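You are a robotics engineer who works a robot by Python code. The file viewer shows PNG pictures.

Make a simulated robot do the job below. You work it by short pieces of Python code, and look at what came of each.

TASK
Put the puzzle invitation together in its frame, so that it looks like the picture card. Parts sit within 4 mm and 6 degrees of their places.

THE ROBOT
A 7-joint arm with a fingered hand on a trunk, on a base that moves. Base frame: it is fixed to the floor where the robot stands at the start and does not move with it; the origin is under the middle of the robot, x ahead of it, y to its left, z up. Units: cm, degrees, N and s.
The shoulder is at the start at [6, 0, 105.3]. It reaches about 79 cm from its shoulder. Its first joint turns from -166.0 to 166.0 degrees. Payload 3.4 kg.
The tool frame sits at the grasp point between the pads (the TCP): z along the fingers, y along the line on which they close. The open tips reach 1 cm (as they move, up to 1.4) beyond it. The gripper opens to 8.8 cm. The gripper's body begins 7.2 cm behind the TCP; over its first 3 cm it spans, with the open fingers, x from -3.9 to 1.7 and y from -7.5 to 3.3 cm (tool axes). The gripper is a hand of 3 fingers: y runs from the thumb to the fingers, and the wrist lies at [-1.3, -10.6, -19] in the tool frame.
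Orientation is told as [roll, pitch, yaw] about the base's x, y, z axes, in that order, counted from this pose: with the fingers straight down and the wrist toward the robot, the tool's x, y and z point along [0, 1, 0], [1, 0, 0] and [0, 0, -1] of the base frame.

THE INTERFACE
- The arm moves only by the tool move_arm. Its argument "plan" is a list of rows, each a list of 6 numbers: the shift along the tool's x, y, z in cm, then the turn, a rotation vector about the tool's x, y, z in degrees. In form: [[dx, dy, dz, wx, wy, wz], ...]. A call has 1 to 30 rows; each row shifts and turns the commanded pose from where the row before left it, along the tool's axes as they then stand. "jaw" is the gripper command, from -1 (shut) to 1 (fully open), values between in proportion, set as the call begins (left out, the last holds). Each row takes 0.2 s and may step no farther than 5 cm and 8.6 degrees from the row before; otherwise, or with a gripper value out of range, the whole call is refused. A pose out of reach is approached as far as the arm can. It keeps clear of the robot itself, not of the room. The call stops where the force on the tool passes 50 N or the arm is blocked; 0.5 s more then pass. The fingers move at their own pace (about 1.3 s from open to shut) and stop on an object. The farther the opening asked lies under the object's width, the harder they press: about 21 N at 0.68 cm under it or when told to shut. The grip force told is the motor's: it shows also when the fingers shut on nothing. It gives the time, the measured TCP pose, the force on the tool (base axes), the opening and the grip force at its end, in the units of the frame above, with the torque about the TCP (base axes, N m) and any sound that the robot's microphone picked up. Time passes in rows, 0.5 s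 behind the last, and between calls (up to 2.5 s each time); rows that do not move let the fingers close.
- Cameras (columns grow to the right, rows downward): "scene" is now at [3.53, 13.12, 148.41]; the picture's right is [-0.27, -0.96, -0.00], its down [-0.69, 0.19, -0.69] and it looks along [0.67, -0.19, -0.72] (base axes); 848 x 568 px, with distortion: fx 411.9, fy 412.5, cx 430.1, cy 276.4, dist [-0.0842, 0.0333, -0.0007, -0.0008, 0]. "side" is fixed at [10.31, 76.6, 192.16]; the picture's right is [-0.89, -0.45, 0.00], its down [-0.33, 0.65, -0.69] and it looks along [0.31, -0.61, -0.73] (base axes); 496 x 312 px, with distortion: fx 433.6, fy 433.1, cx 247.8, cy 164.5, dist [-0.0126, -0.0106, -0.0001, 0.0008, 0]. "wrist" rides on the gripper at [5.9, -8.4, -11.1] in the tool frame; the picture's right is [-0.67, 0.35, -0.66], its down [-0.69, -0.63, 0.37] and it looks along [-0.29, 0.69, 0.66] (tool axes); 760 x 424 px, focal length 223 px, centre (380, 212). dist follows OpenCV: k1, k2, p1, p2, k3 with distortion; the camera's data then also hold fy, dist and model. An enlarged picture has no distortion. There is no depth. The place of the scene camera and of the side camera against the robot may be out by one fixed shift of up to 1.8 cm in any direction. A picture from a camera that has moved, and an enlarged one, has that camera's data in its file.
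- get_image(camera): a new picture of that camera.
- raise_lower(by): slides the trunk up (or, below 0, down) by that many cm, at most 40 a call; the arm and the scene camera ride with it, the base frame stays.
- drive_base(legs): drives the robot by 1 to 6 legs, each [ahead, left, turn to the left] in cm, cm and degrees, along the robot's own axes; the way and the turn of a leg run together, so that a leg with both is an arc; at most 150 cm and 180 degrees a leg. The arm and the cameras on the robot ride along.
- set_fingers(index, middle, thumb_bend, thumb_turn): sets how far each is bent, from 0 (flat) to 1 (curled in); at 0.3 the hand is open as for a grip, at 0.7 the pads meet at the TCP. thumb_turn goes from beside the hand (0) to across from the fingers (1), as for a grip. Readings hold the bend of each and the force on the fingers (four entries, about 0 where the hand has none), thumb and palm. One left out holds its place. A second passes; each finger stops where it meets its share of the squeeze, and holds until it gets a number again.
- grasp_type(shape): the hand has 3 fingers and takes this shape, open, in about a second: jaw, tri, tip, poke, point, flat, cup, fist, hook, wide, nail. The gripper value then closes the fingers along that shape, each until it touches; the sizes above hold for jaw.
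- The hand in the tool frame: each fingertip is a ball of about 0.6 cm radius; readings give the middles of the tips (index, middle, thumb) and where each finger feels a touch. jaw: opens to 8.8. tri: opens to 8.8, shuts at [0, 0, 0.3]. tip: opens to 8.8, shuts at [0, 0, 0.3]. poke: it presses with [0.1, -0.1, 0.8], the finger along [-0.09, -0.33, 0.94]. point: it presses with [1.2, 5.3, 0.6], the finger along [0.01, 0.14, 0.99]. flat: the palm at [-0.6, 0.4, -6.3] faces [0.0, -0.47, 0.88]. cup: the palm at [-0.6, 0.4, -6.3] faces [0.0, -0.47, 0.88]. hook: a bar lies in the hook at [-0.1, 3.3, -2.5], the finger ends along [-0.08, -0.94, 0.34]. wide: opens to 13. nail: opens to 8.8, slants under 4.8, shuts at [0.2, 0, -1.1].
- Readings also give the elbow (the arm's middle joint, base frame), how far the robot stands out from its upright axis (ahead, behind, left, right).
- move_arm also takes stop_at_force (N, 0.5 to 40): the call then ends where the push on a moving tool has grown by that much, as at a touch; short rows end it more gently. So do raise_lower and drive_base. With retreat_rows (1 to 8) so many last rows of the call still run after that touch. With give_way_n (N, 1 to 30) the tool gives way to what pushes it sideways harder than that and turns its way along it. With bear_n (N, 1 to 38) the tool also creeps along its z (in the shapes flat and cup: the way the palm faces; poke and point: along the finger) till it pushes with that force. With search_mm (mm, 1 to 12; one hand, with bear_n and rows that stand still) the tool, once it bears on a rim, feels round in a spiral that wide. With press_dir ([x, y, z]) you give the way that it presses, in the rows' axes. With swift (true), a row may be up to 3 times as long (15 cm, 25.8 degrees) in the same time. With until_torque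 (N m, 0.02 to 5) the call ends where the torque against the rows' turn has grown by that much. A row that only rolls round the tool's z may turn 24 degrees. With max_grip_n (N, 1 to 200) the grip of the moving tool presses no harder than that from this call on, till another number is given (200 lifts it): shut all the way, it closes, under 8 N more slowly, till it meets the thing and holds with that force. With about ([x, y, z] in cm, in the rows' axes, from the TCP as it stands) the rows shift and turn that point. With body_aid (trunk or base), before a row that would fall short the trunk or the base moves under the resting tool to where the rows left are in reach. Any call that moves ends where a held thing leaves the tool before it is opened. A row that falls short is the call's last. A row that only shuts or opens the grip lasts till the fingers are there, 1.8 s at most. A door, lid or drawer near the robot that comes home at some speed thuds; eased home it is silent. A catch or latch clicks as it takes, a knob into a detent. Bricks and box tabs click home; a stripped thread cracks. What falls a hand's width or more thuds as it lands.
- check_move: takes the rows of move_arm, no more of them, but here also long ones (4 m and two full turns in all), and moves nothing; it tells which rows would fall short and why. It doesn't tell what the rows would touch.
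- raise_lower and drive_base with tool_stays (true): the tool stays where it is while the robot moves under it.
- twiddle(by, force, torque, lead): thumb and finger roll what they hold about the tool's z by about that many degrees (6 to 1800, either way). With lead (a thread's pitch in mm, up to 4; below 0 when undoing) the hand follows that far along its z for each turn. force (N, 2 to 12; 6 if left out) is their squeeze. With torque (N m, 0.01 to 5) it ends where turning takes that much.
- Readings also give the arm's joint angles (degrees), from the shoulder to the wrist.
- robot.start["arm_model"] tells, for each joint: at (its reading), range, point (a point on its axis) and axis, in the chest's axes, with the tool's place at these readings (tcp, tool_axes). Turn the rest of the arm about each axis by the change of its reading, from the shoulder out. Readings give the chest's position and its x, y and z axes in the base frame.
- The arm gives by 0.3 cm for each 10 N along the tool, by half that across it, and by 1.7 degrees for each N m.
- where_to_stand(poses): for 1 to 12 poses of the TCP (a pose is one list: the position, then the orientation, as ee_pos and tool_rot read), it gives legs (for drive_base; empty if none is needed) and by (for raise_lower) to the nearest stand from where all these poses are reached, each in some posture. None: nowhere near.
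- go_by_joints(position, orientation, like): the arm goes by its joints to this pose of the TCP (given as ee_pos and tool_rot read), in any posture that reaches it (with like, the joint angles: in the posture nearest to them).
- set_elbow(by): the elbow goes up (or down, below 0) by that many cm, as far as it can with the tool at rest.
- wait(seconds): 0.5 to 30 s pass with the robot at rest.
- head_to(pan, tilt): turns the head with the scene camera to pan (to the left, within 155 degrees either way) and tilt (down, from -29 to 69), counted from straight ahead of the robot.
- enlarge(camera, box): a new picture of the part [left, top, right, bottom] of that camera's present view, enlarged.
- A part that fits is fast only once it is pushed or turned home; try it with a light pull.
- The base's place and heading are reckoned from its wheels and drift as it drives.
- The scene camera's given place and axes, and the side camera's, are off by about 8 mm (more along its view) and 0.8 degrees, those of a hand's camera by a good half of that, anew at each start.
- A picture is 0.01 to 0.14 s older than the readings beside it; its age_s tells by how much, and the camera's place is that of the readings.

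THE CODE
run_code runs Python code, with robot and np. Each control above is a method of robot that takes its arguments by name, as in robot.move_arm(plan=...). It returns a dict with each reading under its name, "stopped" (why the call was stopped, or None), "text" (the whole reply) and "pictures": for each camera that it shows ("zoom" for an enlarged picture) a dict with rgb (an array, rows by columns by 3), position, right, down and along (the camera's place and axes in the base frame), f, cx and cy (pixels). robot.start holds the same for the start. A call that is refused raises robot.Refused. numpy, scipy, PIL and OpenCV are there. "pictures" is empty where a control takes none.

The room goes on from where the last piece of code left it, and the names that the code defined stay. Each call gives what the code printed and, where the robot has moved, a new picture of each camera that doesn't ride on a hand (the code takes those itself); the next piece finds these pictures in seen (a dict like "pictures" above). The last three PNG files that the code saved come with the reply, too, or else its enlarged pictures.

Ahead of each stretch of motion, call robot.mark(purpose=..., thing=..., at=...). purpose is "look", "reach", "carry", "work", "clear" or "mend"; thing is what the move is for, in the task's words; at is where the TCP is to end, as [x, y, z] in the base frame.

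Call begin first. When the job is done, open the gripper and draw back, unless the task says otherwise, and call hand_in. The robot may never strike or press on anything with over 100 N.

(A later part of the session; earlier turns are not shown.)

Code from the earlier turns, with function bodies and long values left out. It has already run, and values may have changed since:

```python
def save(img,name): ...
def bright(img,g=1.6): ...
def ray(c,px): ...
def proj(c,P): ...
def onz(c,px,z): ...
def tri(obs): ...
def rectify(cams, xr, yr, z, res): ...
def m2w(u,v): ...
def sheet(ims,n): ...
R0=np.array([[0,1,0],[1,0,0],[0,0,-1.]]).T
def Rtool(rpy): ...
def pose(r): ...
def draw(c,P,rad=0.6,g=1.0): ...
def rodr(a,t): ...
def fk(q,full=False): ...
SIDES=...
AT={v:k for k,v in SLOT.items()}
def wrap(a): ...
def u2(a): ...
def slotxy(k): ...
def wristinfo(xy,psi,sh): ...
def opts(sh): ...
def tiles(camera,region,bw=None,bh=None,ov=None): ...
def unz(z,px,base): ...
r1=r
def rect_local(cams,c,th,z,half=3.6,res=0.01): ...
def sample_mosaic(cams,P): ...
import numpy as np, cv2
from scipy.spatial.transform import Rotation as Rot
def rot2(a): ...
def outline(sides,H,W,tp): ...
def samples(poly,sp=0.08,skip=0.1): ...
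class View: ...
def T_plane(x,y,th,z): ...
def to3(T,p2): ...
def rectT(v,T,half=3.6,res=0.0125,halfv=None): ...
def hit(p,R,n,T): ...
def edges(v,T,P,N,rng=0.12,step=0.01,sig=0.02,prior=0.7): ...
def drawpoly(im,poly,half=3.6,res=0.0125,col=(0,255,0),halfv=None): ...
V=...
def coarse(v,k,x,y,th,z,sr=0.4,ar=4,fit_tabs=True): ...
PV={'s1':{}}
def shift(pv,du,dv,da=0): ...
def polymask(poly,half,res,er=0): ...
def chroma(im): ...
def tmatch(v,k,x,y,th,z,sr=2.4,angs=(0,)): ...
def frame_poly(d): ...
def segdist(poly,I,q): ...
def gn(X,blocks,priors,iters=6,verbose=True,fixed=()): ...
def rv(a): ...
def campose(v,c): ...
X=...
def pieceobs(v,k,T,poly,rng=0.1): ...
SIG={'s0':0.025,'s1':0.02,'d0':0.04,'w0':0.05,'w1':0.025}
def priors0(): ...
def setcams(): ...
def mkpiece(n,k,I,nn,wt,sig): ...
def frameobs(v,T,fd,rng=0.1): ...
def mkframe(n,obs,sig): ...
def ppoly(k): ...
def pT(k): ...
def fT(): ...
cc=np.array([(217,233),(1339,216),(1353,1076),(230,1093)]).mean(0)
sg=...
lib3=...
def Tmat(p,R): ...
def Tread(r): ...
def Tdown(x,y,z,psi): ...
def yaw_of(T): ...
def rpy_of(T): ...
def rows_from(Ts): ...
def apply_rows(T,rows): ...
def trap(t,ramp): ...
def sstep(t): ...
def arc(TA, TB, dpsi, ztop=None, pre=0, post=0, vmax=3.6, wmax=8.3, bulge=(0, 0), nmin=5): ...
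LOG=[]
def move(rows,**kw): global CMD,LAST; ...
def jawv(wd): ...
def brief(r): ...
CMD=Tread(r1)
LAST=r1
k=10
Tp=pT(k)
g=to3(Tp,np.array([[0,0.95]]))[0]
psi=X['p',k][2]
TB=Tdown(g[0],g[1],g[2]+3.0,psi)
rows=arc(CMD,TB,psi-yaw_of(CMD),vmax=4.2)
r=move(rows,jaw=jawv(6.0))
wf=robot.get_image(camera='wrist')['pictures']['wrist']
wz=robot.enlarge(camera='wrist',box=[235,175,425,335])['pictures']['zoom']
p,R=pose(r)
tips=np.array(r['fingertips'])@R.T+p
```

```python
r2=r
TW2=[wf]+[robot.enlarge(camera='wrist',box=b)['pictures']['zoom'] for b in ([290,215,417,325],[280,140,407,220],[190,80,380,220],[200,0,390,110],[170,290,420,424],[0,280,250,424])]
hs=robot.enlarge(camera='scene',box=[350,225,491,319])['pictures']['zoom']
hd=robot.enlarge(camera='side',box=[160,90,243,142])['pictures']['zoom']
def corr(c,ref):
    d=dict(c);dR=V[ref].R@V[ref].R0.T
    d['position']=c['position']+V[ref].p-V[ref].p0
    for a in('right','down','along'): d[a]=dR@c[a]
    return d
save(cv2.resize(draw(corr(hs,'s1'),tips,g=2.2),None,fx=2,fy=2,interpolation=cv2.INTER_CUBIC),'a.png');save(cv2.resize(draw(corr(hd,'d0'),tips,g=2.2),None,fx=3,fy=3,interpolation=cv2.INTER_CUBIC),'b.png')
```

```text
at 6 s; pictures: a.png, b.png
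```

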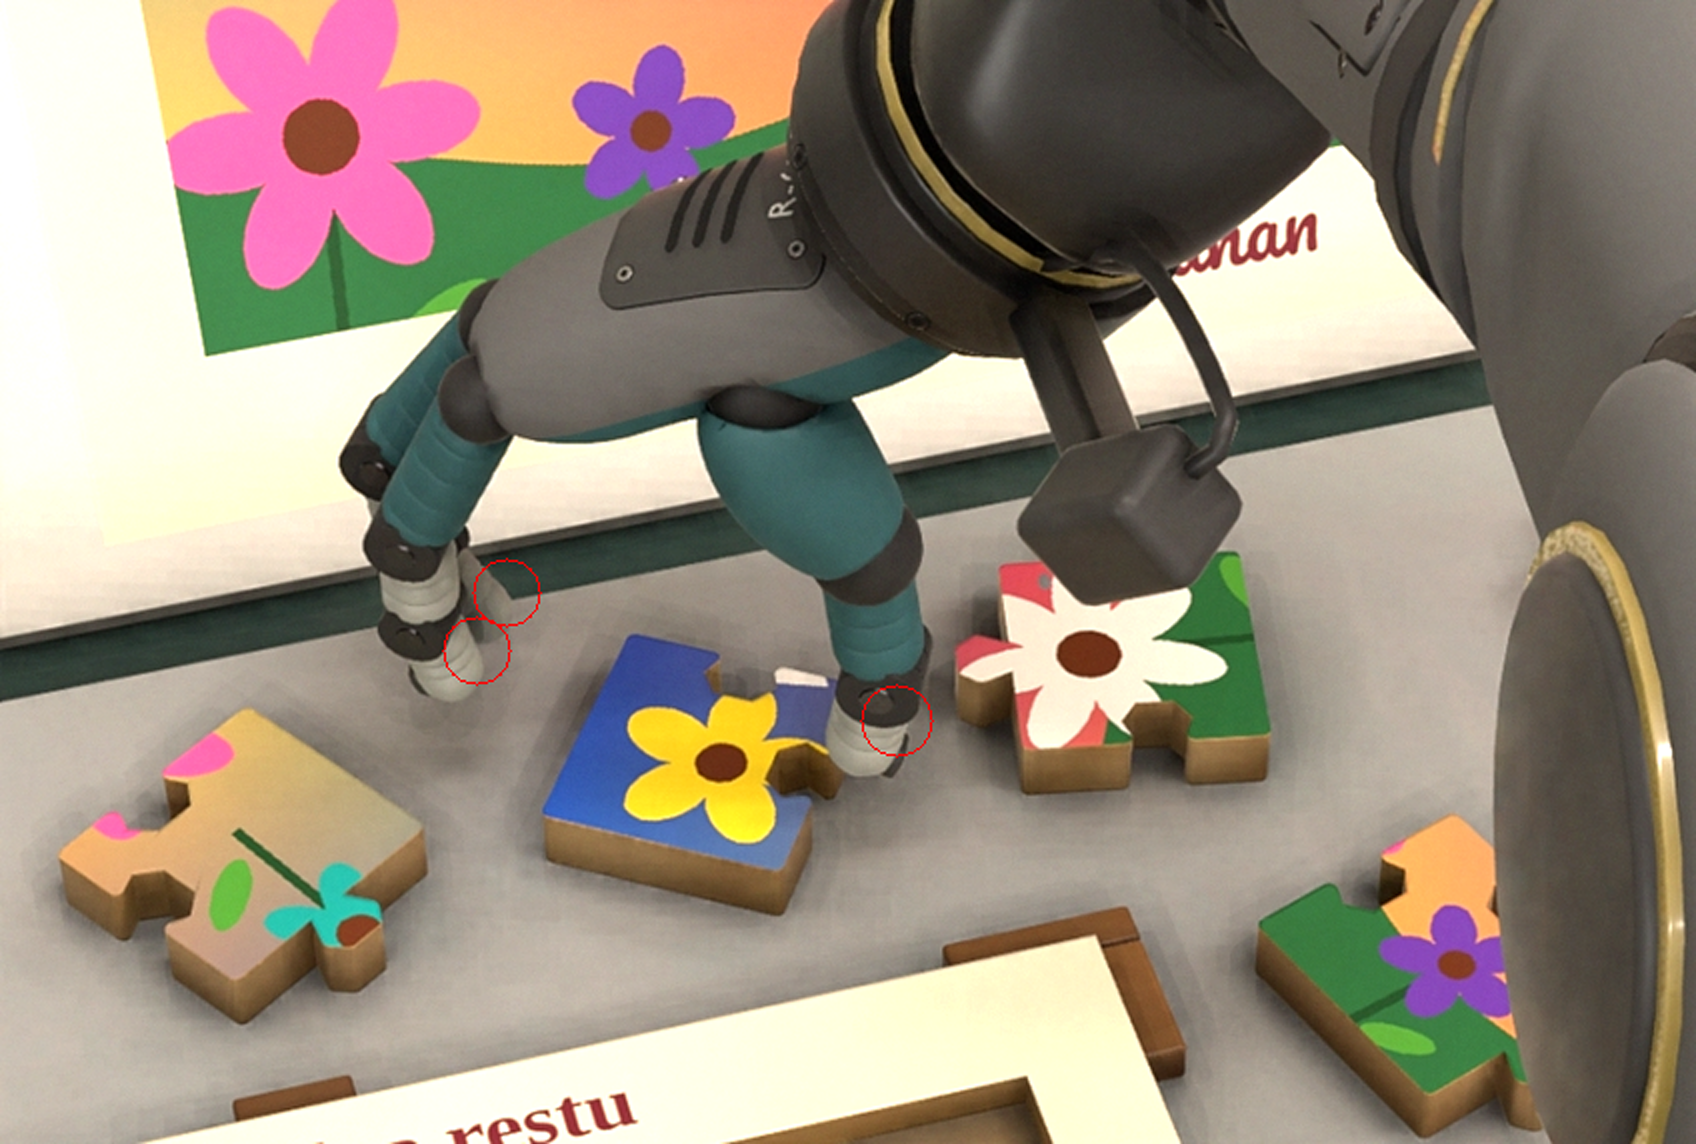

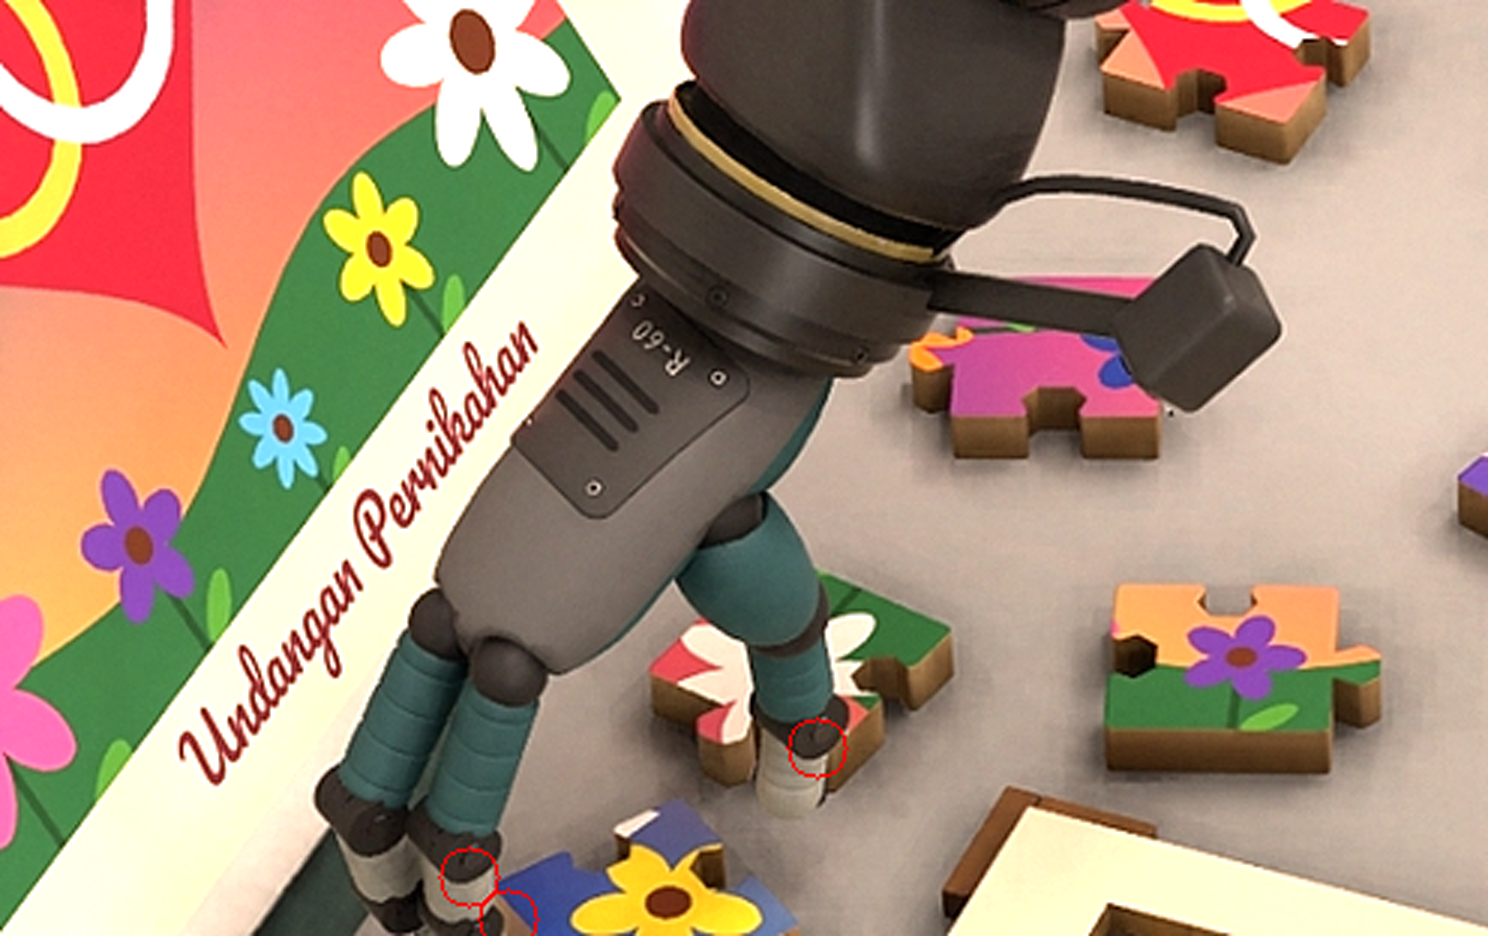

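```python
lib4=r'''
from scipy.ndimage import gaussian_filter, map_coordinates
def tex_edges(im,mask,half,res,halfv=None,sp=0.1,thr=14,sg=0.025):
    halfv=halfv or half
    s=sg/res;gy=gaussian_filter(im,(s,s,0),order=(1,0,0));gx=gaussian_filter(im,(s,s,0),order=(0,1,0))
    a=(gx*gx).sum(-1);b=(gx*gy).sum(-1);c=(gy*gy).sum(-1)
    lam=np.sqrt(0.5*(a+c+np.sqrt((a-c)**2+4*b*b)))*s*2.5;ang=0.5*np.arctan2(2*b,a-c)
    I,J=np.nonzero((lam>thr)&(mask>0));dx,dy=np.cos(ang[I,J]),np.sin(ang[I,J])
    y0=map_coordinates(lam,[I-dy,J-dx],order=1);y2=map_coordinates(lam,[I+dy,J+dx],order=1);y1=lam[I,J]
    m=(y1>=y0)&(y1>=y2);o=np.clip(0.5*(y0-y2)/np.minimum(y0-2*y1+y2,-1e-6),-.7,.7)
    P=np.c_[half-(I+o*dy+0.5)*res,halfv-(J+o*dx+0.5)*res][m];N=np.c_[-dy,-dx][m];w=y1[m]
    keep=[];seen_=set()
    for i in np.argsort(-w):
        key=(int(np.floor(P[i,0]/sp)),int(np.floor(P[i,1]/sp)))
        if key not in seen_: seen_.add(key);keep.append(i)
    return P[keep],N[keep]
def build_model(k,v,T):
    poly=ppoly(k);im=rectT(v,T,3.6,0.01)
    P1,N1=tex_edges(im,polymask(poly,3.6,0.01,13),3.6,0.01)
    P0,N0,I0=samples(poly,0.08,0.09)
    P=np.r_[P0,P1];N=np.r_[N0,N1];out=np.r_[np.ones(len(P0),bool),np.zeros(len(P1),bool)]
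    return dict(P=P,N=N,out=out,ci=v.sample(to3(T,P-N*0.09))[0],co=v.sample(to3(T,P+N*0.09))[0],poly=poly,tex=cv2.resize(im,None,fx=0.5,fy=0.5,interpolation=cv2.INTER_AREA))
def cdist(a,b):
    la=np.log(a+12);lb=np.log(b+12);d=la-lb;m=d.mean(-1,keepdims=True)
    return np.linalg.norm(d-m,axis=-1),m[...,0]
def seg_d(o,D,a,b):
    # least distance between sight segments o->o+D (N,3) and segment a-b
    best=np.full(len(D),1e9);L2=(D*D).sum(1)
    for s in np.linspace(0,1,7):
        c=a+(b-a)*s-o;t=np.clip(D@c/L2,0,1);best=np.minimum(best,np.linalg.norm(D*t[:,None]-c,axis=1))
    return best
def measure(v,M,T,rng,occ=()):
    P,N=M['P'],M['N'];W3=to3(T,P);dist=np.linalg.norm(T[:3,3]-v.p)
    n=v.norm(W3);f=np.zeros(len(P))
    for c in v.tiles:
        h,w=c['rgb'].shape[:2];u=n[:,0]*c['f']+c['cx'];vv=n[:,1]*c['f']+c['cy']
        f=np.maximum(f,c['f']*((u>6)&(u<w-6)&(vv>6)&(vv<h-6)))
    t3=np.c_[-N[:,1],N[:,0]]@T[:3,:2].T;n3=N@T[:3,:2].T
    a=v.norm(W3+t3*0.01)-n;b=v.norm(W3+n3*0.01)-n
    ppc=f*np.abs(a[:,0]*b[:,1]-a[:,1]*b[:,0])/np.maximum(np.linalg.norm(a,axis=1),1e-12)/0.01
    m=(ppc>9)&(((W3-v.p)@v.R[:,2])>3)
    for To,po in occ:
        for dz in (0,-0.3,-0.6,-0.9,-1.2):
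            T2=To.copy();T2[:3,3]+=dz*To[:3,2]
            if T2[2,3]<T[2,3]+0.02: continue
            q=hit(v.p,v.R,n,T2);m&=~inpoly(po,q,0.12)
    if m.sum()<8: return None
    i=np.nonzero(m)[0];pm=np.median(ppc[i]);sig=float(np.clip(0.7/pm,0.012,0.05))
    off,st,nn=edges(v,T,P[i],N[i],rng,step=sig/2 if rng<0.15 else 0.015,sig=sig if rng<0.15 else max(sig,0.025))
    Q=P[i]+N[i]*off[:,None];ci=v.sample(to3(T,Q-N[i]*0.09))[0];co=v.sample(to3(T,Q+N[i]*0.09))[0]
    d1,l1=cdist(ci,M['ci'][i]);d2,l2=cdist(co,M['co'][i]);ok=(d1<0.22)&(M['out'][i]|(d2<0.22))&(st>5)
    if ok.sum()<8: return None
    ok&=np.abs(l1-np.median(l1[ok]))<0.35
    sg=np.sqrt(0.006**2+(0.3/ppc[i])**2)*np.sqrt(1+(14/np.maximum(st,1))**2)*np.where(M['out'][i],1.3,1)
    return dict(P=P[i][ok],N=N[i][ok],nn=nn[ok],sg=sg[ok],i=i[ok])
def inpoly(poly,q,margin=0):
    c=(poly*100).astype(np.float32);R=np.abs(poly).max()+margin;out=np.zeros(len(q),bool)
    for i in np.nonzero((np.abs(q)<R).all(1))[0]: out[i]=cv2.pointPolygonTest(c,(float(q[i,0]*100),float(q[i,1]*100)),True)>-margin*100
    return out
def resid(o,p,R,T): return ((hit(p,R,o['nn'],T)-o['P'])*o['N']).sum(1)/o['sg']
def irls(fn,n,prior,iters=6,c0=1.5,wide=1):
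    x=np.zeros(n);prior=np.asarray(prior,float)
    for it in range(iters):
        r=fn(x);J=np.array([(fn(x+np.eye(n)[i]*1e-4)-r)/1e-4 for i in range(n)]).T
        c=c0*max(1,wide*0.5**it);w=1/(1+(r/c)**2)**1.5
        A=J.T@(J*w[:,None])+np.diag(1/prior**2);x=x-np.linalg.solve(A,J.T@(r*w)+x/prior**2)
    r=fn(x);return x,r,np.sqrt(np.diag(np.linalg.inv(A)))
def pnp(v,objs,rngs=(0.3,0.12,0.06,0.05),occ=(),verbose=False):
    for rng in rngs:
        obs=[(nm,measure(v,M,T,rng,occ),T) for nm,M,T in objs];obs=[o for o in obs if o[1] is not None]
        fn=lambda x:np.concatenate([resid(o,v.p+x[:3],rv(x[3:])@v.R,T) for _,o,T in obs])
        x,r,sg=irls(fn,6,[1,1,1,1,1,1],wide=rng/0.03)
        v.p=v.p+x[:3];v.R=rv(x[3:])@v.R
    info={nm:(len(o['P']),round(float(np.median(np.abs(resid(o,v.p,v.R,T)))),2)) for nm,o,T in obs}
    if verbose: print('pnp',info,'sg',sg,'last',x)
    v.info=info;v.sg=sg;return info
def overlay(v,items,T,half,res,halfv=None,g=1.5):
    im=bright(rectT(v,T,half,res,halfv),g).copy()
    for poly,To,col in items: drawpoly(im,hit(v.p,v.R,v.norm(to3(To,poly)),T),half,res,col,halfv)
    return im
'''
open('lib4.py','w').write(lib4);exec(lib4)
MOD={k:build_model(k,V['s1'],pT(k)) for k in range(20)}
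TEX={k:MOD[k]['tex'] for k in MOD};H,Wd=X['dim'];TP={k:X['t',k].reshape(4,6).copy() for k in range(20)}
def build_frame(v):
    T=fT();pi,po=frame_poly(X['fd']);im=rectT(v,T,11.6,0.0125,13.6)
    mask=np.zeros(im.shape[:2],np.uint8)
    for u0,u1 in((9.0,11.2),(-11.25,-8.95)): mask[int((11.6-u1)/0.0125):int((11.6-u0)/0.0125),int(6.5/0.0125):int(20.7/0.0125)]=1
    P1,N1=tex_edges(im,mask,11.6,0.0125,13.6,0.16,25,0.02)
    Pa,Na,_=samples(pi,0.12,0.1);Pb,Nb,_=samples(po,0.15,0.1)
    P=np.r_[Pa,Pb,P1];N=np.r_[-Na,Nb,N1];out=np.r_[np.ones(len(Pa)+len(Pb),bool),np.zeros(len(P1),bool)]
    return dict(P=P,N=N,out=out,ci=v.sample(to3(T,P-N*0.09))[0],co=v.sample(to3(T,P+N*0.09))[0],poly=pi)
MOD['f']=build_frame(V['s1']);print({k:len(m['P']) for k,m in MOD.items()})
v=View(TW2,'wrist',r2)
for k in (10,9): print(k,tmatch(v,k,*X['p',k],X['zt'][0],1.6),X['p',k])
pm,_=tmatch(v,9,*X['p',9],X['zt'][0],1.6);v.p[:2]+=X['p',9][:2]-pm[:2]
objs=[(k,MOD[k],pT(k)) for k in (10,9,11,3)]+[('f',MOD['f'],fT())]
pnp(v,objs,(0.4,0.3,0.12,0.06,0.05),verbose=True);print(v.p-v.p0,np.degrees(Rot.from_matrix(v.R@v.R0.T).as_rotvec()))
items=[(MOD[k]['poly'],pT(k),(0,255,0)) for k in (10,9,11,3)]+[(p_,fT(),(0,255,0)) for p_ in frame_poly(X['fd'])]
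save(overlay(v,items,T_plane(73,-13,5,X['zt'][0]),8,0.02,15),'a.png');V['w2']=v
```

```text
{0: 484, 1: 317, 2: 520, 3: 512, 4: 432, 5: 488, 6: 400, 7: 484, 8: 511, 9: 433, 10: 424, 11: 528, 12: 439, 13: 482, 14: 474, 15: 335, 16: 402, 17: 454, 18: 363, 19: 430, 'f': 2037}
10 ([np.float64(77.15097811327378), np.float64(-15.433994770793495), np.float64(62.344340780992034)], np.float64(0.0043235878504019375)) [ 77.114 -15.505  62.344]
9 ([np.float64(76.43601858721186), np.float64(-7.392961845598539), np.float64(-140.1128554132678)], np.float64(0.0006080497215977315)) [  76.4     -7.475 -140.113]
pnp {10: (299, 0.37), 9: (428, 0.37), 11: (390, 0.33), 3: (359, 0.76), 'f': (850, 0.4)} sg [0.002 0.001 0.001 0.003 0.007 0.002] last [ 0. -0. -0.  0. -0.  0.]
[-0.116 -0.17  -0.043] [ 0.156 -0.348  0.21 ]
at 6 s; pictures: a.png
```

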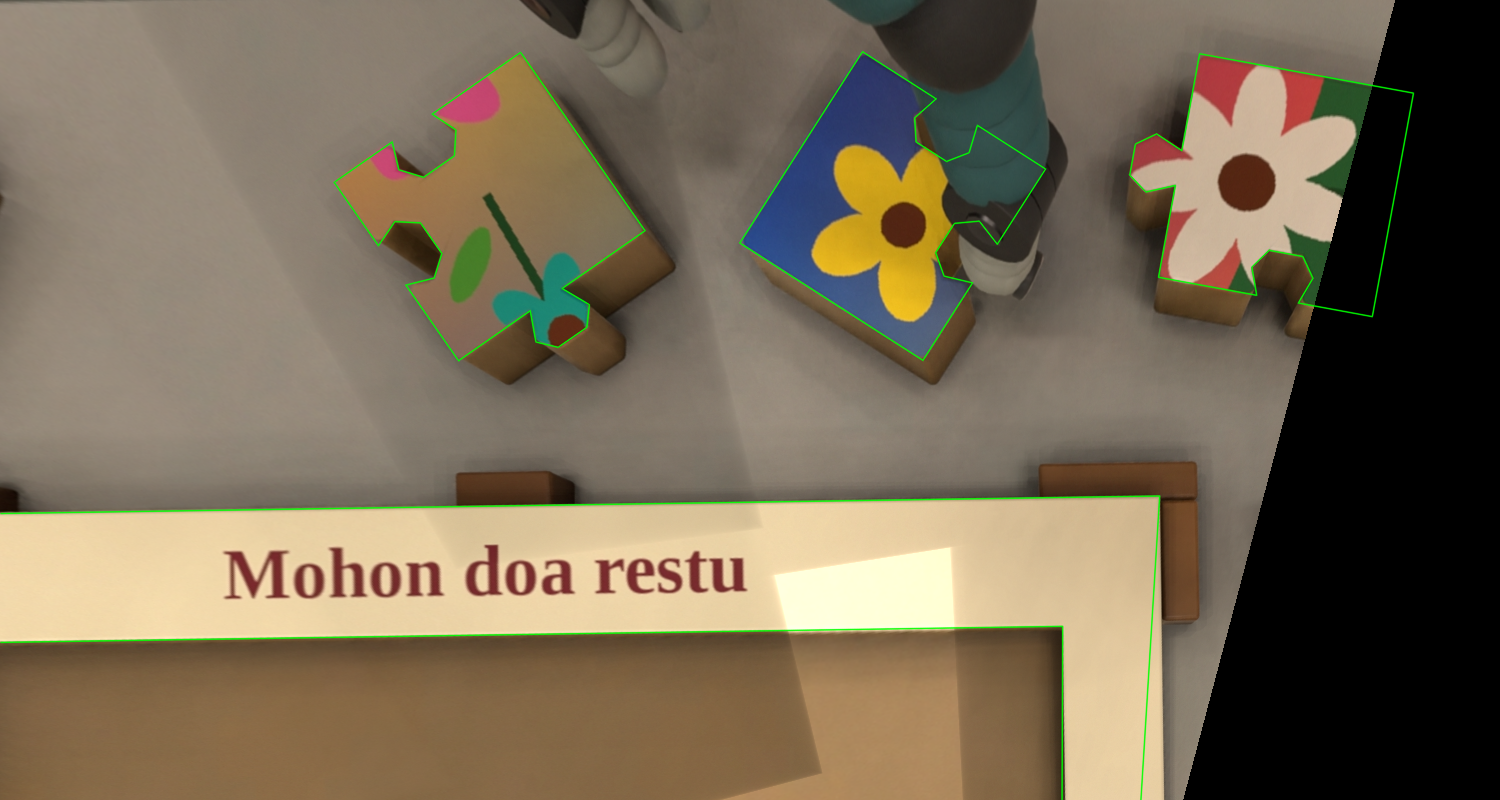

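```python
def camd(v,c): 
    d=dict(c);d['position']=v.p;d['right'],d['down'],d['along']=v.R.T;return d
vs=View([hs],'scene');vs.p=V['s1'].p.copy();vs.R=V['s1'].R.copy()
print(vs.p0-V['s1'].p0)
pnp(vs,[(k,MOD[k],pT(k)) for k in (10,9,11,14)]+[('f',MOD['f'],fT())],(0.2,0.1,0.06),verbose=True);print(vs.p-V['s1'].p)
cs=camd(vs,hs);cw=camd(V['w2'],wz);cd=camd(V['d0'],hd)
Tt=Tread(r2)
for nm,a,b in (('index',(450,665),(1040,213)),('middle',(483,605),(1095,275)),('thumb',(866,742),(848,652))):
    P,e=tri([(cs,np.array(a)/2),(cw,np.array(b)/2)]);print(nm,P,e,'tool',Tt[:3,:3].T@(P-Tt[:3,3]))
P,e=tri([(cd,np.array((790,782))/3),(cw,np.array((848,652))/2)]);print(P,e,Tt[:3,:3].T@(P-Tt[:3,3]))
print(r2['fingertips'])
for n in('w0','w1','w2'):
    Tt=Tread(V[n].rd);print(n,Tt[:3,:3].T@(V[n].p0-Tt[:3,3]),Tt[:3,:3].T@(V[n].p-Tt[:3,3]),np.degrees(Rot.from_matrix(Tt[:3,:3].T@V[n].R@V[n].R0.T@Tt[:3,:3]).as_rotvec()))
za=robot.enlarge(camera='wrist',box=[290,262,417,333])['pictures']['zoom'];zb=robot.enlarge(camera='wrist',box=[330,180,457,251])['pictures']['zoom']
save(cv2.resize(np.vstack([draw(za,tips,g=1.6),draw(zb,tips,g=1.6)]),None,fx=1.6,fy=1.6,interpolation=cv2.INTER_CUBIC),'a.png')
```

```text
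[ 0.12  0.09 -0.01]
pnp {10: (399, 0.21), 9: (433, 0.19), 11: (440, 0.2), 14: (350, 0.17), 'f': (241, 0.21)} sg [0.013 0.021 0.013 0.012 0.012 0.009] last [ 0. -0. -0.  0.  0.  0.]
[0.215 0.105 0.042]
index [ 78.039 -11.341  88.037] [0.06845303112304629, 0.06845303112307494] tool [0.339 4.086 0.908]
middle [ 79.207 -12.056  88.107] [0.005199299493971233, 0.005199299493968766] tool [-1.027  3.996  0.835]
thumb [ 75.129 -17.992  87.927] [0.06605581377260114, 0.06605581377258579] tool [-0.176 -3.156  0.992]
[ 75.092 -17.974  88.059] [0.014017631818266263, 0.014017631818282776] [-0.135 -3.157  0.86 ]
[[0.48, 3.53, 0.34], [-0.97, 3.54, 0.34], [-0.03, -3.77, 0.2]]
w0 [  5.75   -8.25  -11.274] [  5.826  -8.332 -11.243] [-0.316 -0.177  0.015]
w1 [  6.04   -8.433 -10.955] [  6.21   -8.553 -10.983] [-0.276 -0.192 -0.081]
w2 [  5.821  -8.293 -11.059] [  5.845  -8.498 -11.016] [-0.3   -0.235 -0.211]
at 6 s; pictures: a.png
```

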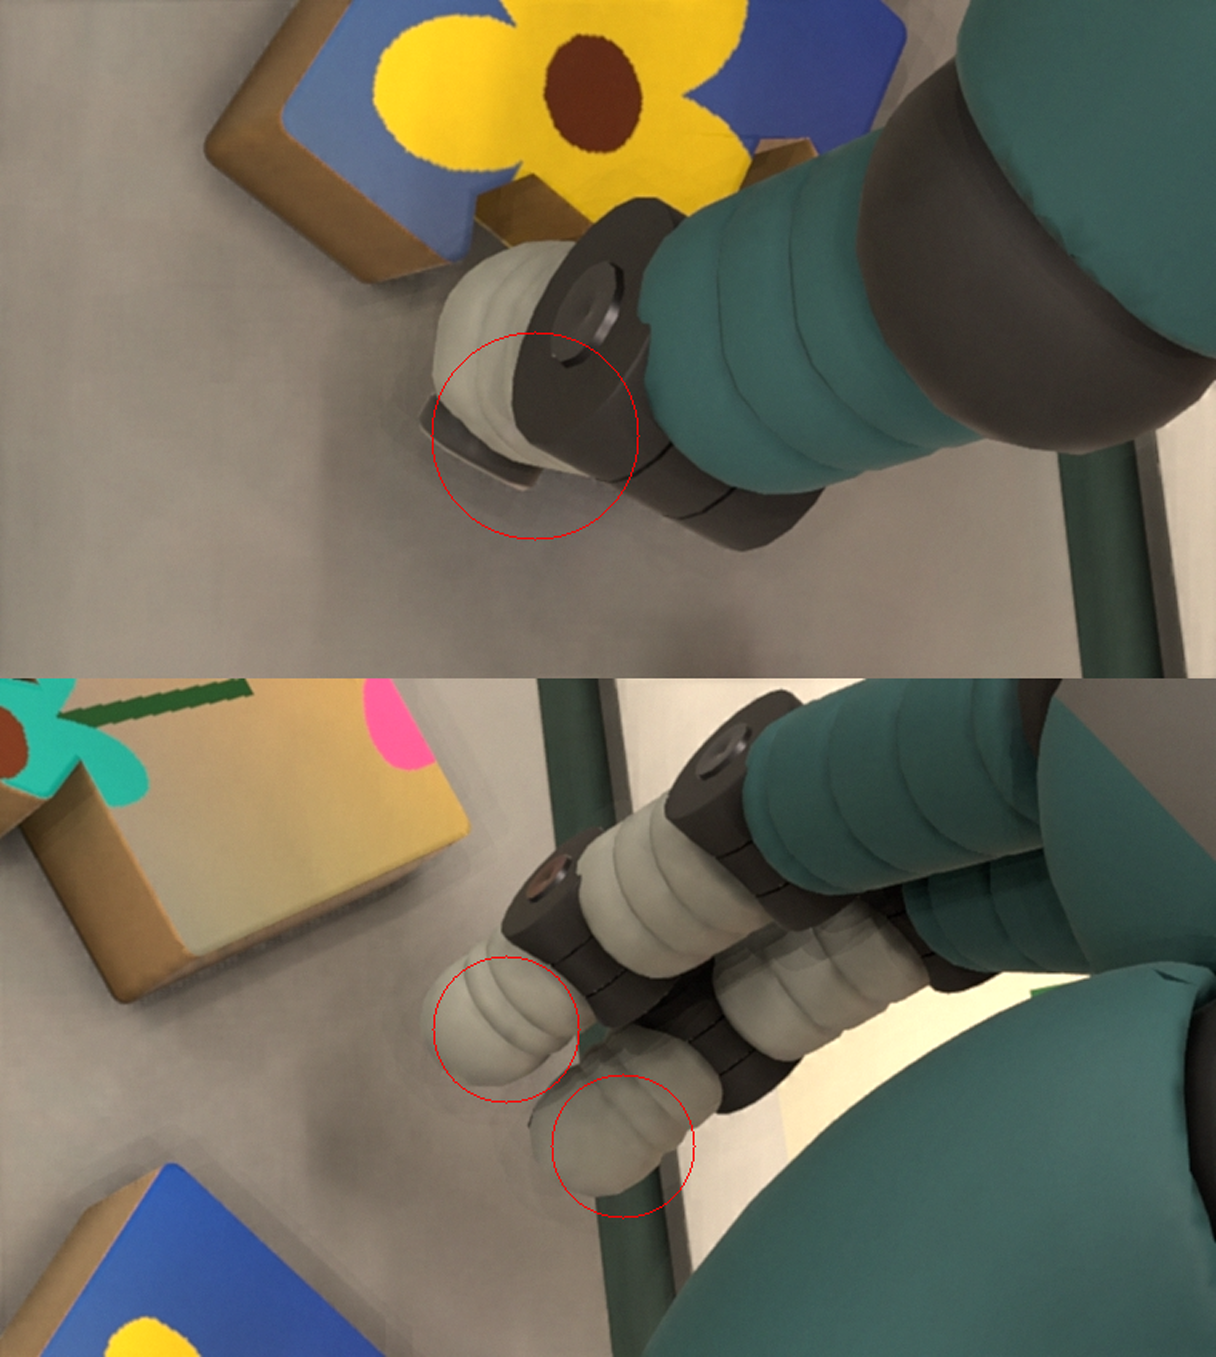

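```python
lib5=r'''
def grab(boxes,camera='wrist'):
    full=robot.get_image(camera=camera)['pictures'][camera];tl=[full] if camera=='wrist' else []
    for b in boxes:
        z=dict(robot.enlarge(camera=camera,box=[int(round(x)) for x in b])['pictures']['zoom'])
        if camera=='wrist':
            s=full['f']/z['f'];sm=cv2.GaussianBlur(z['rgb'].astype(np.float32),(0,0),0.6/s);h,w=sm.shape[:2]
            u,v_=np.meshgrid(np.arange(10,w-10,12),np.arange(10,h-10,12))
            a=sm[v_,u];b_=cv2.remap(full['rgb'].astype(np.float32),((u-z['cx'])*s+full['cx']-0.5).astype(np.float32),((v_-z['cy'])*s+full['cy']-0.5).astype(np.float32),cv2.INTER_LINEAR)
            m=(a.max(-1)<235)&(b_.max(-1)<235)&(a.min(-1)>25)
            if m.sum()>20: z['rgb']=(z['rgb']*np.median(b_[m]/a[m],0)).astype(np.float32)
        tl.append(z)
    v=View(tl,camera,{k:x for k,x in LAST.items() if k!='pictures'});v.cmd=CMD.copy();return v
def Tcam(v): return Tmat(v.p,v.R)
def Tcam0(v): return Tmat(v.p0,v.R0)
def toolpose(v): return Tcam(v)@np.linalg.inv(HE)
def init_view(v):
    T=MAPT@Tcam0(v)@np.linalg.inv(HE0)@HE;v.p=T[:3,3].copy();v.R=T[:3,:3].copy();return v
def Tgrip(Tp,j,du=0.0,dv=0.0,da=0.0,depth=0.33,beta=-1.5):
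    # fingers toward side j; du along the pinch line, dv to its left (tool x); TCP height from the tips' depth under the top face
    psi=np.degrees(np.arctan2(Tp[1,0],Tp[0,0]))+90*j
    xy=Tp[:2,3]+u2(psi)*du+u2(psi+90)*dv
    return Tdown(xy[0],xy[1],Tp[2,3]+0.28-depth,psi+da)@Tmat([0,0,0],rv([beta,0,0]))
def approach(TA,TB,n=5,lat=0.6,dz_first=0.0):
    E=Rot.from_matrix(TB[:3,:3]@TA[:3,:3].T).as_rotvec();d=TB[:3,3]-TA[:3,3];Ts=[]
    for i in range(n+1):
        t=i/n;s=float(sstep(t/lat));sz=float(sstep((t-dz_first)/(1-dz_first)))
        Ts.append(Tmat(TA[:3,3]+d*[s,s,sz],Rot.from_rotvec(E*s).as_matrix()@TA[:3,:3]))
    return rows_from(Ts)
def dpose(TA,TB):
    return np.r_[TB[:3,3]-TA[:3,3],np.degrees(Rot.from_matrix(TB[:3,:3]@TA[:3,:3].T).as_rotvec())]
def fitobj(v,M,T,dof=3,rngs=(0.2,0.08,0.05),occ=(),prior=None):
    def mk(x):
        x6=np.array([x[0],x[1],0,0,0,x[2]]) if dof==3 else x
        return Tmat(T[:3,3]+x6[:3],rv(x6[3:])@T[:3,:3])
    for rng in rngs:
        o=measure(v,M,T,rng,occ)
        if o is None: return None,None
        x,r,sg=irls(lambda x:resid(o,v.p,v.R,mk(x)),dof,prior if prior is not None else ([1,1,5] if dof==3 else [1,1,1,5,5,5]),wide=rng/0.03);T=mk(x)
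    return T,dict(n=len(r),med=round(float(np.median(np.abs(r))),2),sg=sg.round(3))
def xyth(T): return np.array([T[0,3],T[1,3],np.degrees(np.arctan2(T[1,0],T[0,0]))])
def tilt(T): return np.degrees(np.arccos(np.clip(T[2,2],-1,1)))
'''
open('lib5.py','w').write(lib5);exec(lib5)
def avgT(Ts): return Tmat(np.mean([T[:3,3] for T in Ts],0),Rot.from_matrix([T[:3,:3] for T in Ts]).mean().as_matrix())
HE0=avgT([np.linalg.inv(Tread(V[n].rd))@Tcam0(V[n]) for n in('w0','w1','w2')]);print(HE0)
HE=avgT([np.linalg.inv(Tread(V[n].rd))@Tcam(V[n]) for n in('w0','w1','w2')]);HE[:3,3]=[5.95,-9.04,-11.6]
v=V['w2'];Tt=toolpose(v);MAPT=Tt@HE0@np.linalg.inv(Tcam0(v))
print('tool in map',Tt[:3,3],rpy_of(Tt))
POS={k:pT(k) for k in range(20)};POS['f']=fT();ZT=X['zt'][0]
TG=Tgrip(POS[10],0,0.1,0.95,depth=0.36);print(dpose(Tt,TG))
rows=approach(Tt,TG,5)
r=move(rows);brief(r)
v=init_view(grab([[290,205,417,315],[190,80,380,220],[170,290,420,424]]));print('pred',dpose(TG,toolpose(v)))
pnp(v,[(k,MOD[k],POS[k]) for k in (10,9,11,3,'f')],verbose=True);V['w3']=v
print('err',dpose(TG,toolpose(v)));save(bright(v.tiles[1]['rgb'],1.4),'a.png')
```

```text
[[ -0.67   -0.685  -0.286   5.87 ]
 [  0.348  -0.63    0.694  -8.325]
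 [ -0.656   0.365   0.661 -11.096]
 [  0.      0.      0.      1.   ]]
tool in map [ 76.781 -14.682  88.347] [ 0.094 -0.187 62.346]
[-0.462 -0.293 -2.381  1.119 -0.693 -0.003]
{'time': 7.7, 'ee_pos': [75.99, -15.25, 86.77], 'tool_rot': [-0.2, -1.3, 62.2], 'force': [0.1, 0.0, 0.9], 'width': 5.9, 'grip_force': 0.1, 'finger forces': [0.0, 0.0, 0.1, 0.0, 0.1, 0.1], 'fingertips': [[0.48, 3.53, 0.34], [-0.97, 3.54, 0.34], [-0.03, -3.77, 0.2]], 'joint angles': [13.4, 51.1, 5.3, 71.1, 42.2, 50.3, -93.8], 'trunk travel left (down, up)': [-52.6, 6.4]}
pred [-0.072  0.111  0.061 -0.172 -0.187  0.055]
pnp {10: (242, 0.43), 9: (432, 0.55), 11: (371, 0.32), 3: (108, 0.75), 'f': (766, 0.51)} sg [0.002 0.002 0.002 0.005 0.008 0.004] last [ 0. -0. -0.  0.  0.  0.]
err [-0.118  0.017  0.237 -0.149 -0.105 -0.007]
at 8 s; pictures: scene, side, a.png
```

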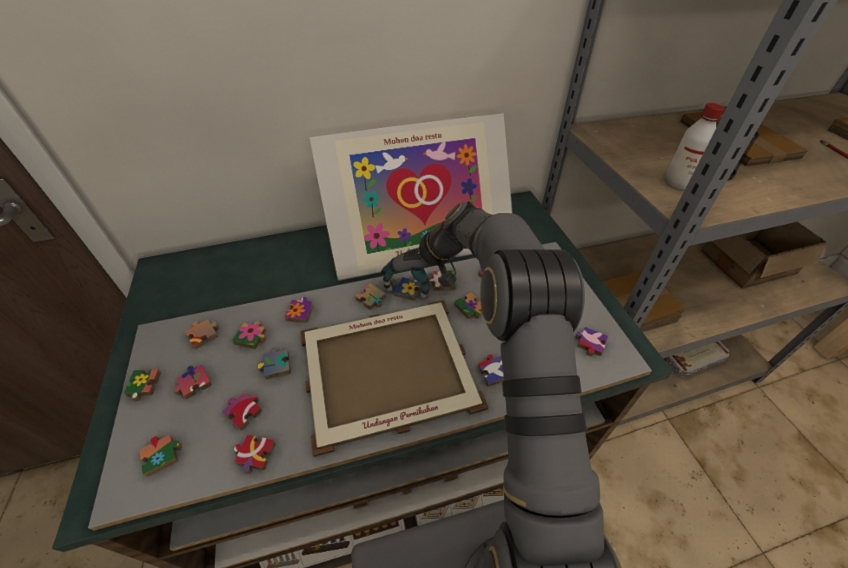

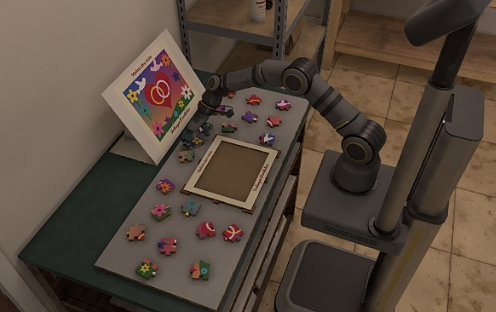

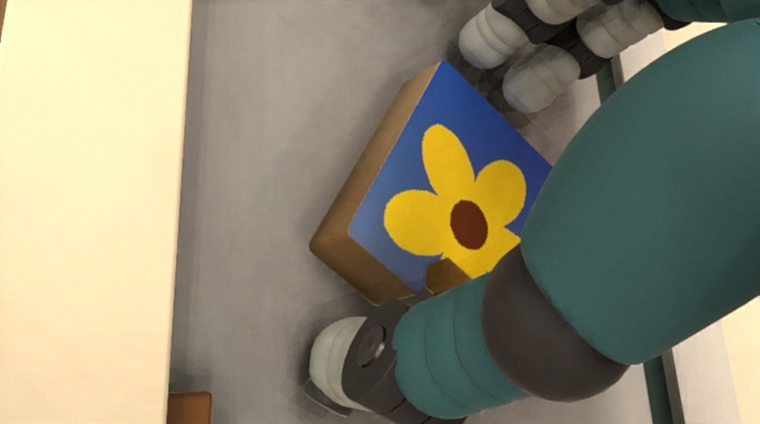

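```python
v=init_view(grab([[290,205,417,315],[190,80,380,220],[170,290,420,424]]));print('pred',dpose(TG,toolpose(v)), v.tiles[0]['age_s'])
pnp(v,[(k,MOD[k],POS[k]) for k in (10,9,11,3,'f')],verbose=True)
print('err',dpose(TG,toolpose(v)))
for n in('w2','w3'):
    rd=V[n].rd;p_,R_=fk(np.array(rd['joint angles']));print(n,p_, rd['chest position'],toolpose(V[n])[:3,3],rd['ee_pos'],(Tcam0(V[n])@np.linalg.inv(HE0))[:3,3])
print(CMD[:3,3],rpy_of(CMD))
print(LAST['text'])
```

```text
pred [-0.072  0.111  0.061 -0.172 -0.187  0.055] 0.081
pnp {10: (232, 0.44), 9: (431, 0.53), 11: (371, 0.34), 3: (105, 0.77), 'f': (766, 0.52)} sg [0.002 0.002 0.002 0.005 0.008 0.004] last [-0. -0. -0.  0. -0. -0.]
err [-0.118  0.017  0.238 -0.15  -0.106 -0.008]
w2 [ 61.332   1.355 -16.39 ] [15.68, -21.31, 105.28] [ 76.781 -14.682  88.347] [76.44, -15.12, 88.93] [ 76.498 -15.126  88.887]
w3 [ 60.718   1.155 -18.572] [15.68, -21.31, 105.28] [ 76.201 -14.958  86.203] [75.99, -15.25, 86.77] [ 75.962 -15.306  86.567]
[ 75.81  -15.366  86.665] [-0.094 -1.313 62.345]
time: 7.7
ee_pos: [75.99, -15.25, 86.77]
tool_rot: [-0.2, -1.3, 62.2]
force: [0.1, 0.0, 0.9]
ft_torque: [-0.02, -0.01, 0.01]
width: 5.9
grip_force: 0.1
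shape: jaw
bend: [0.43, 0.43, 0.44, 0.99]
finger forces: [0.0, 0.0, 0.1, 0.0, 0.1, 0.1]
fingertips: [[0.48, 3.53, 0.34], [-0.97, 3.54, 0.34], [-0.03, -3.77, 0.2]]
joint angles: [13.4, 51.1, 5.3, 71.1, 42.2, 50.3, -93.8]
elbow: [43.67, -24.03, 118.96]
joints allow a turn about the tool's z of: [160.0, -30.0]
trunk travel left (down, up): [-52.6, 6.4]
robot x, y, heading: [15.71, -21.1, 4.6]
stands out: [65.2, 27.9, 27.2, 27.3]
chest position: [15.68, -21.31, 105.28]
chest axes: [[0.9967, 0.0812, -0.0001], [-0.0812, 0.9967, -0.0004], [0.0001, 0.0004, 1.0]]
head pan, tilt: [-15.7, 46.1]
at 8 s; pictures: 119_zoom.png, 120_zoom.png, 121_zoom.png
```

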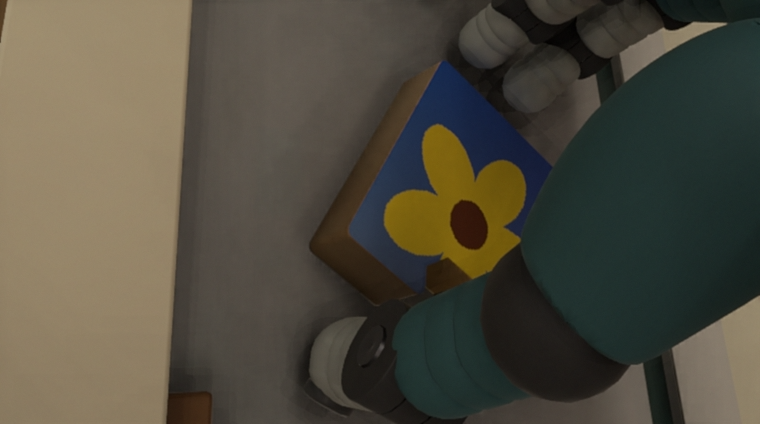

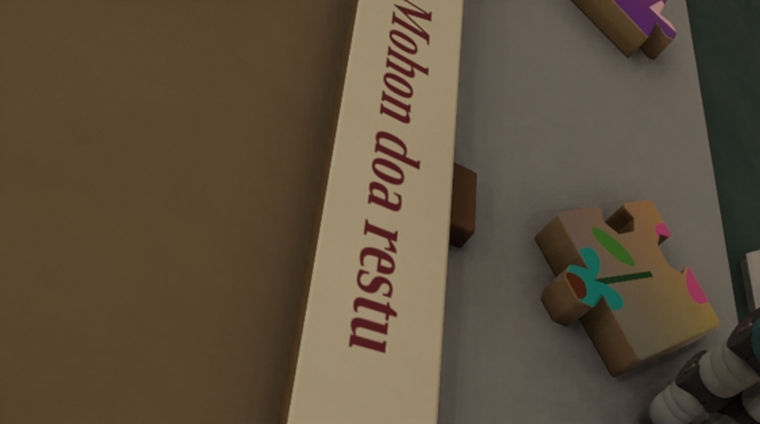

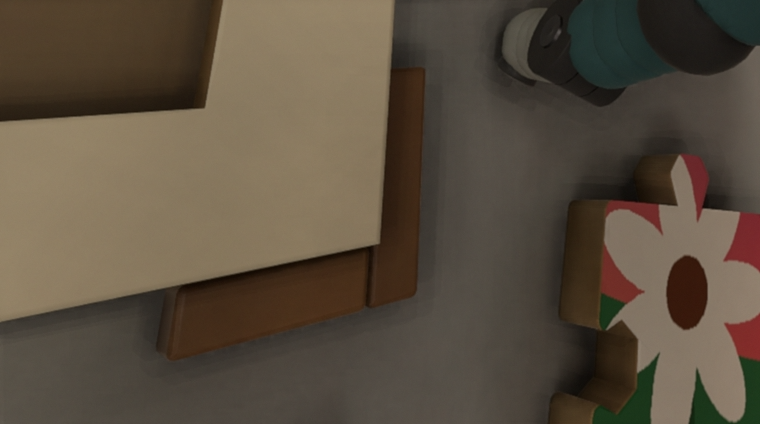

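```python
Tt=toolpose(v);TG2=TG.copy();TG2[:3,:3]=Tt[:3,:3];TG2[:2,3]=Tt[:2,3]
r=move(approach(Tt,TG2,1));brief(r)
BOX=[[290,205,417,315],[190,80,380,220],[170,290,420,424]]
v=init_view(grab(BOX));pnp(v,[(k,MOD[k],POS[k]) for k in (10,9,11,3,'f')]);V['w4']=v
print('moved',dpose(Tt,toolpose(v)),'err',dpose(TG,toolpose(v)))
if abs(dpose(TG,toolpose(v))[2])<0.12:
    r=move([[0]*6],jaw=-1,max_grip_n=6);print(r['text'])
    v=init_view(grab(BOX));pnp(v,[(k,MOD[k],POS[k]) for k in (9,11,3,'f')]);V['w5']=v
    print('err',dpose(TG,toolpose(v)))
    for dof in (3,6):
        T,info=fitobj(v,MOD[10],POS[10],dof);print(dpose(POS[10],T),info)
    hs=robot.enlarge(camera='scene',box=[350,235,491,329])['pictures']['zoom']
    save(cv2.resize(bright(v.tiles[1]['rgb'],1.2),None,fx=2,fy=2,interpolation=cv2.INTER_CUBIC),'a.png');save(cv2.resize(bright(hs['rgb'],1.8)[150:450,150:600],None,fx=3,fy=3,interpolation=cv2.INTER_CUBIC),'b.png')
```

```text
{'time': 8.3, 'ee_pos': [75.9, -15.34, 86.51], 'tool_rot': [-0.2, -1.3, 62.2], 'force': [1.0, 0.1, 1.5], 'width': 5.9, 'grip_force': 0.1, 'finger forces': [0.0, 0.1, 0.1, 0.1, 1.5, 0.0], 'fingertips': [[0.48, 3.53, 0.34], [-0.97, 3.54, 0.34], [-0.03, -3.77, 0.2]], 'touch': [None, None, [0.25, -4.07, 0.9]], 'joint angles': [13.4, 51.4, 5.3, 71.1, 42.2, 50.2, -94.0], 'trunk travel left (down, up)': [-52.6, 6.4]}
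moved [ 0.    -0.044 -0.199 -0.027 -0.011  0.005] err [-0.117 -0.026  0.038 -0.177 -0.116 -0.003]
time: 9.8
ee_pos: [75.87, -15.38, 86.54]
tool_rot: [-0.2, -1.2, 62.2]
force: [-0.2, 0.3, 2.7]
mean force: [-0.54, -0.45, 2.13]
ft_torque: [-0.06, 0.02, 0.02]
width: 3.88
grip_force: 6.7
shape: jaw
bend: [0.55, 0.54, 0.51, 1.0]
finger forces: [3.2, 1.9, 0.0, 0.0, 7.8, 0.0]
fingertips: [[0.42, 2.37, 0.25], [-0.91, 2.4, 0.35], [0.04, -2.85, 0.37]]
touch: [[0.49, 1.84, 0.34], [-0.9, 1.84, 0.33], [0.06, -2.66, 0.49]]
joint angles: [13.4, 51.3, 5.2, 71.0, 42.1, 50.2, -93.9]
elbow: [43.74, -23.94, 118.95]
joints allow a turn about the tool's z of: [160.0, -30.0]
trunk travel left (down, up): [-52.6, 6.4]
robot x, y, heading: [15.71, -21.1, 4.6]
stands out: [64.9, 27.9, 27.2, 27.3]
chest position: [15.65, -21.32, 105.28]
chest axes: [[0.9967, 0.0811, 0.0002], [-0.0811, 0.9967, -0.0003], [-0.0002, 0.0003, 1.0]]
head pan, tilt: [-15.7, 46.1]
err [-0.143 -0.071  0.072 -0.292 -0.054  0.001]
[-0.072 -0.233  0.     0.     0.     1.688] {'n': 219, 'med': 0.48, 'sg': array([0.001, 0.001, 0.047])}
[-0.037 -0.214 -0.044  0.513 -0.401  1.8  ] {'n': 216, 'med': 0.32, 'sg': array([0.011, 0.006, 0.013, 0.086, 0.103, 0.052])}
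at 10 s; pictures: scene, side, a.png, b.png
```

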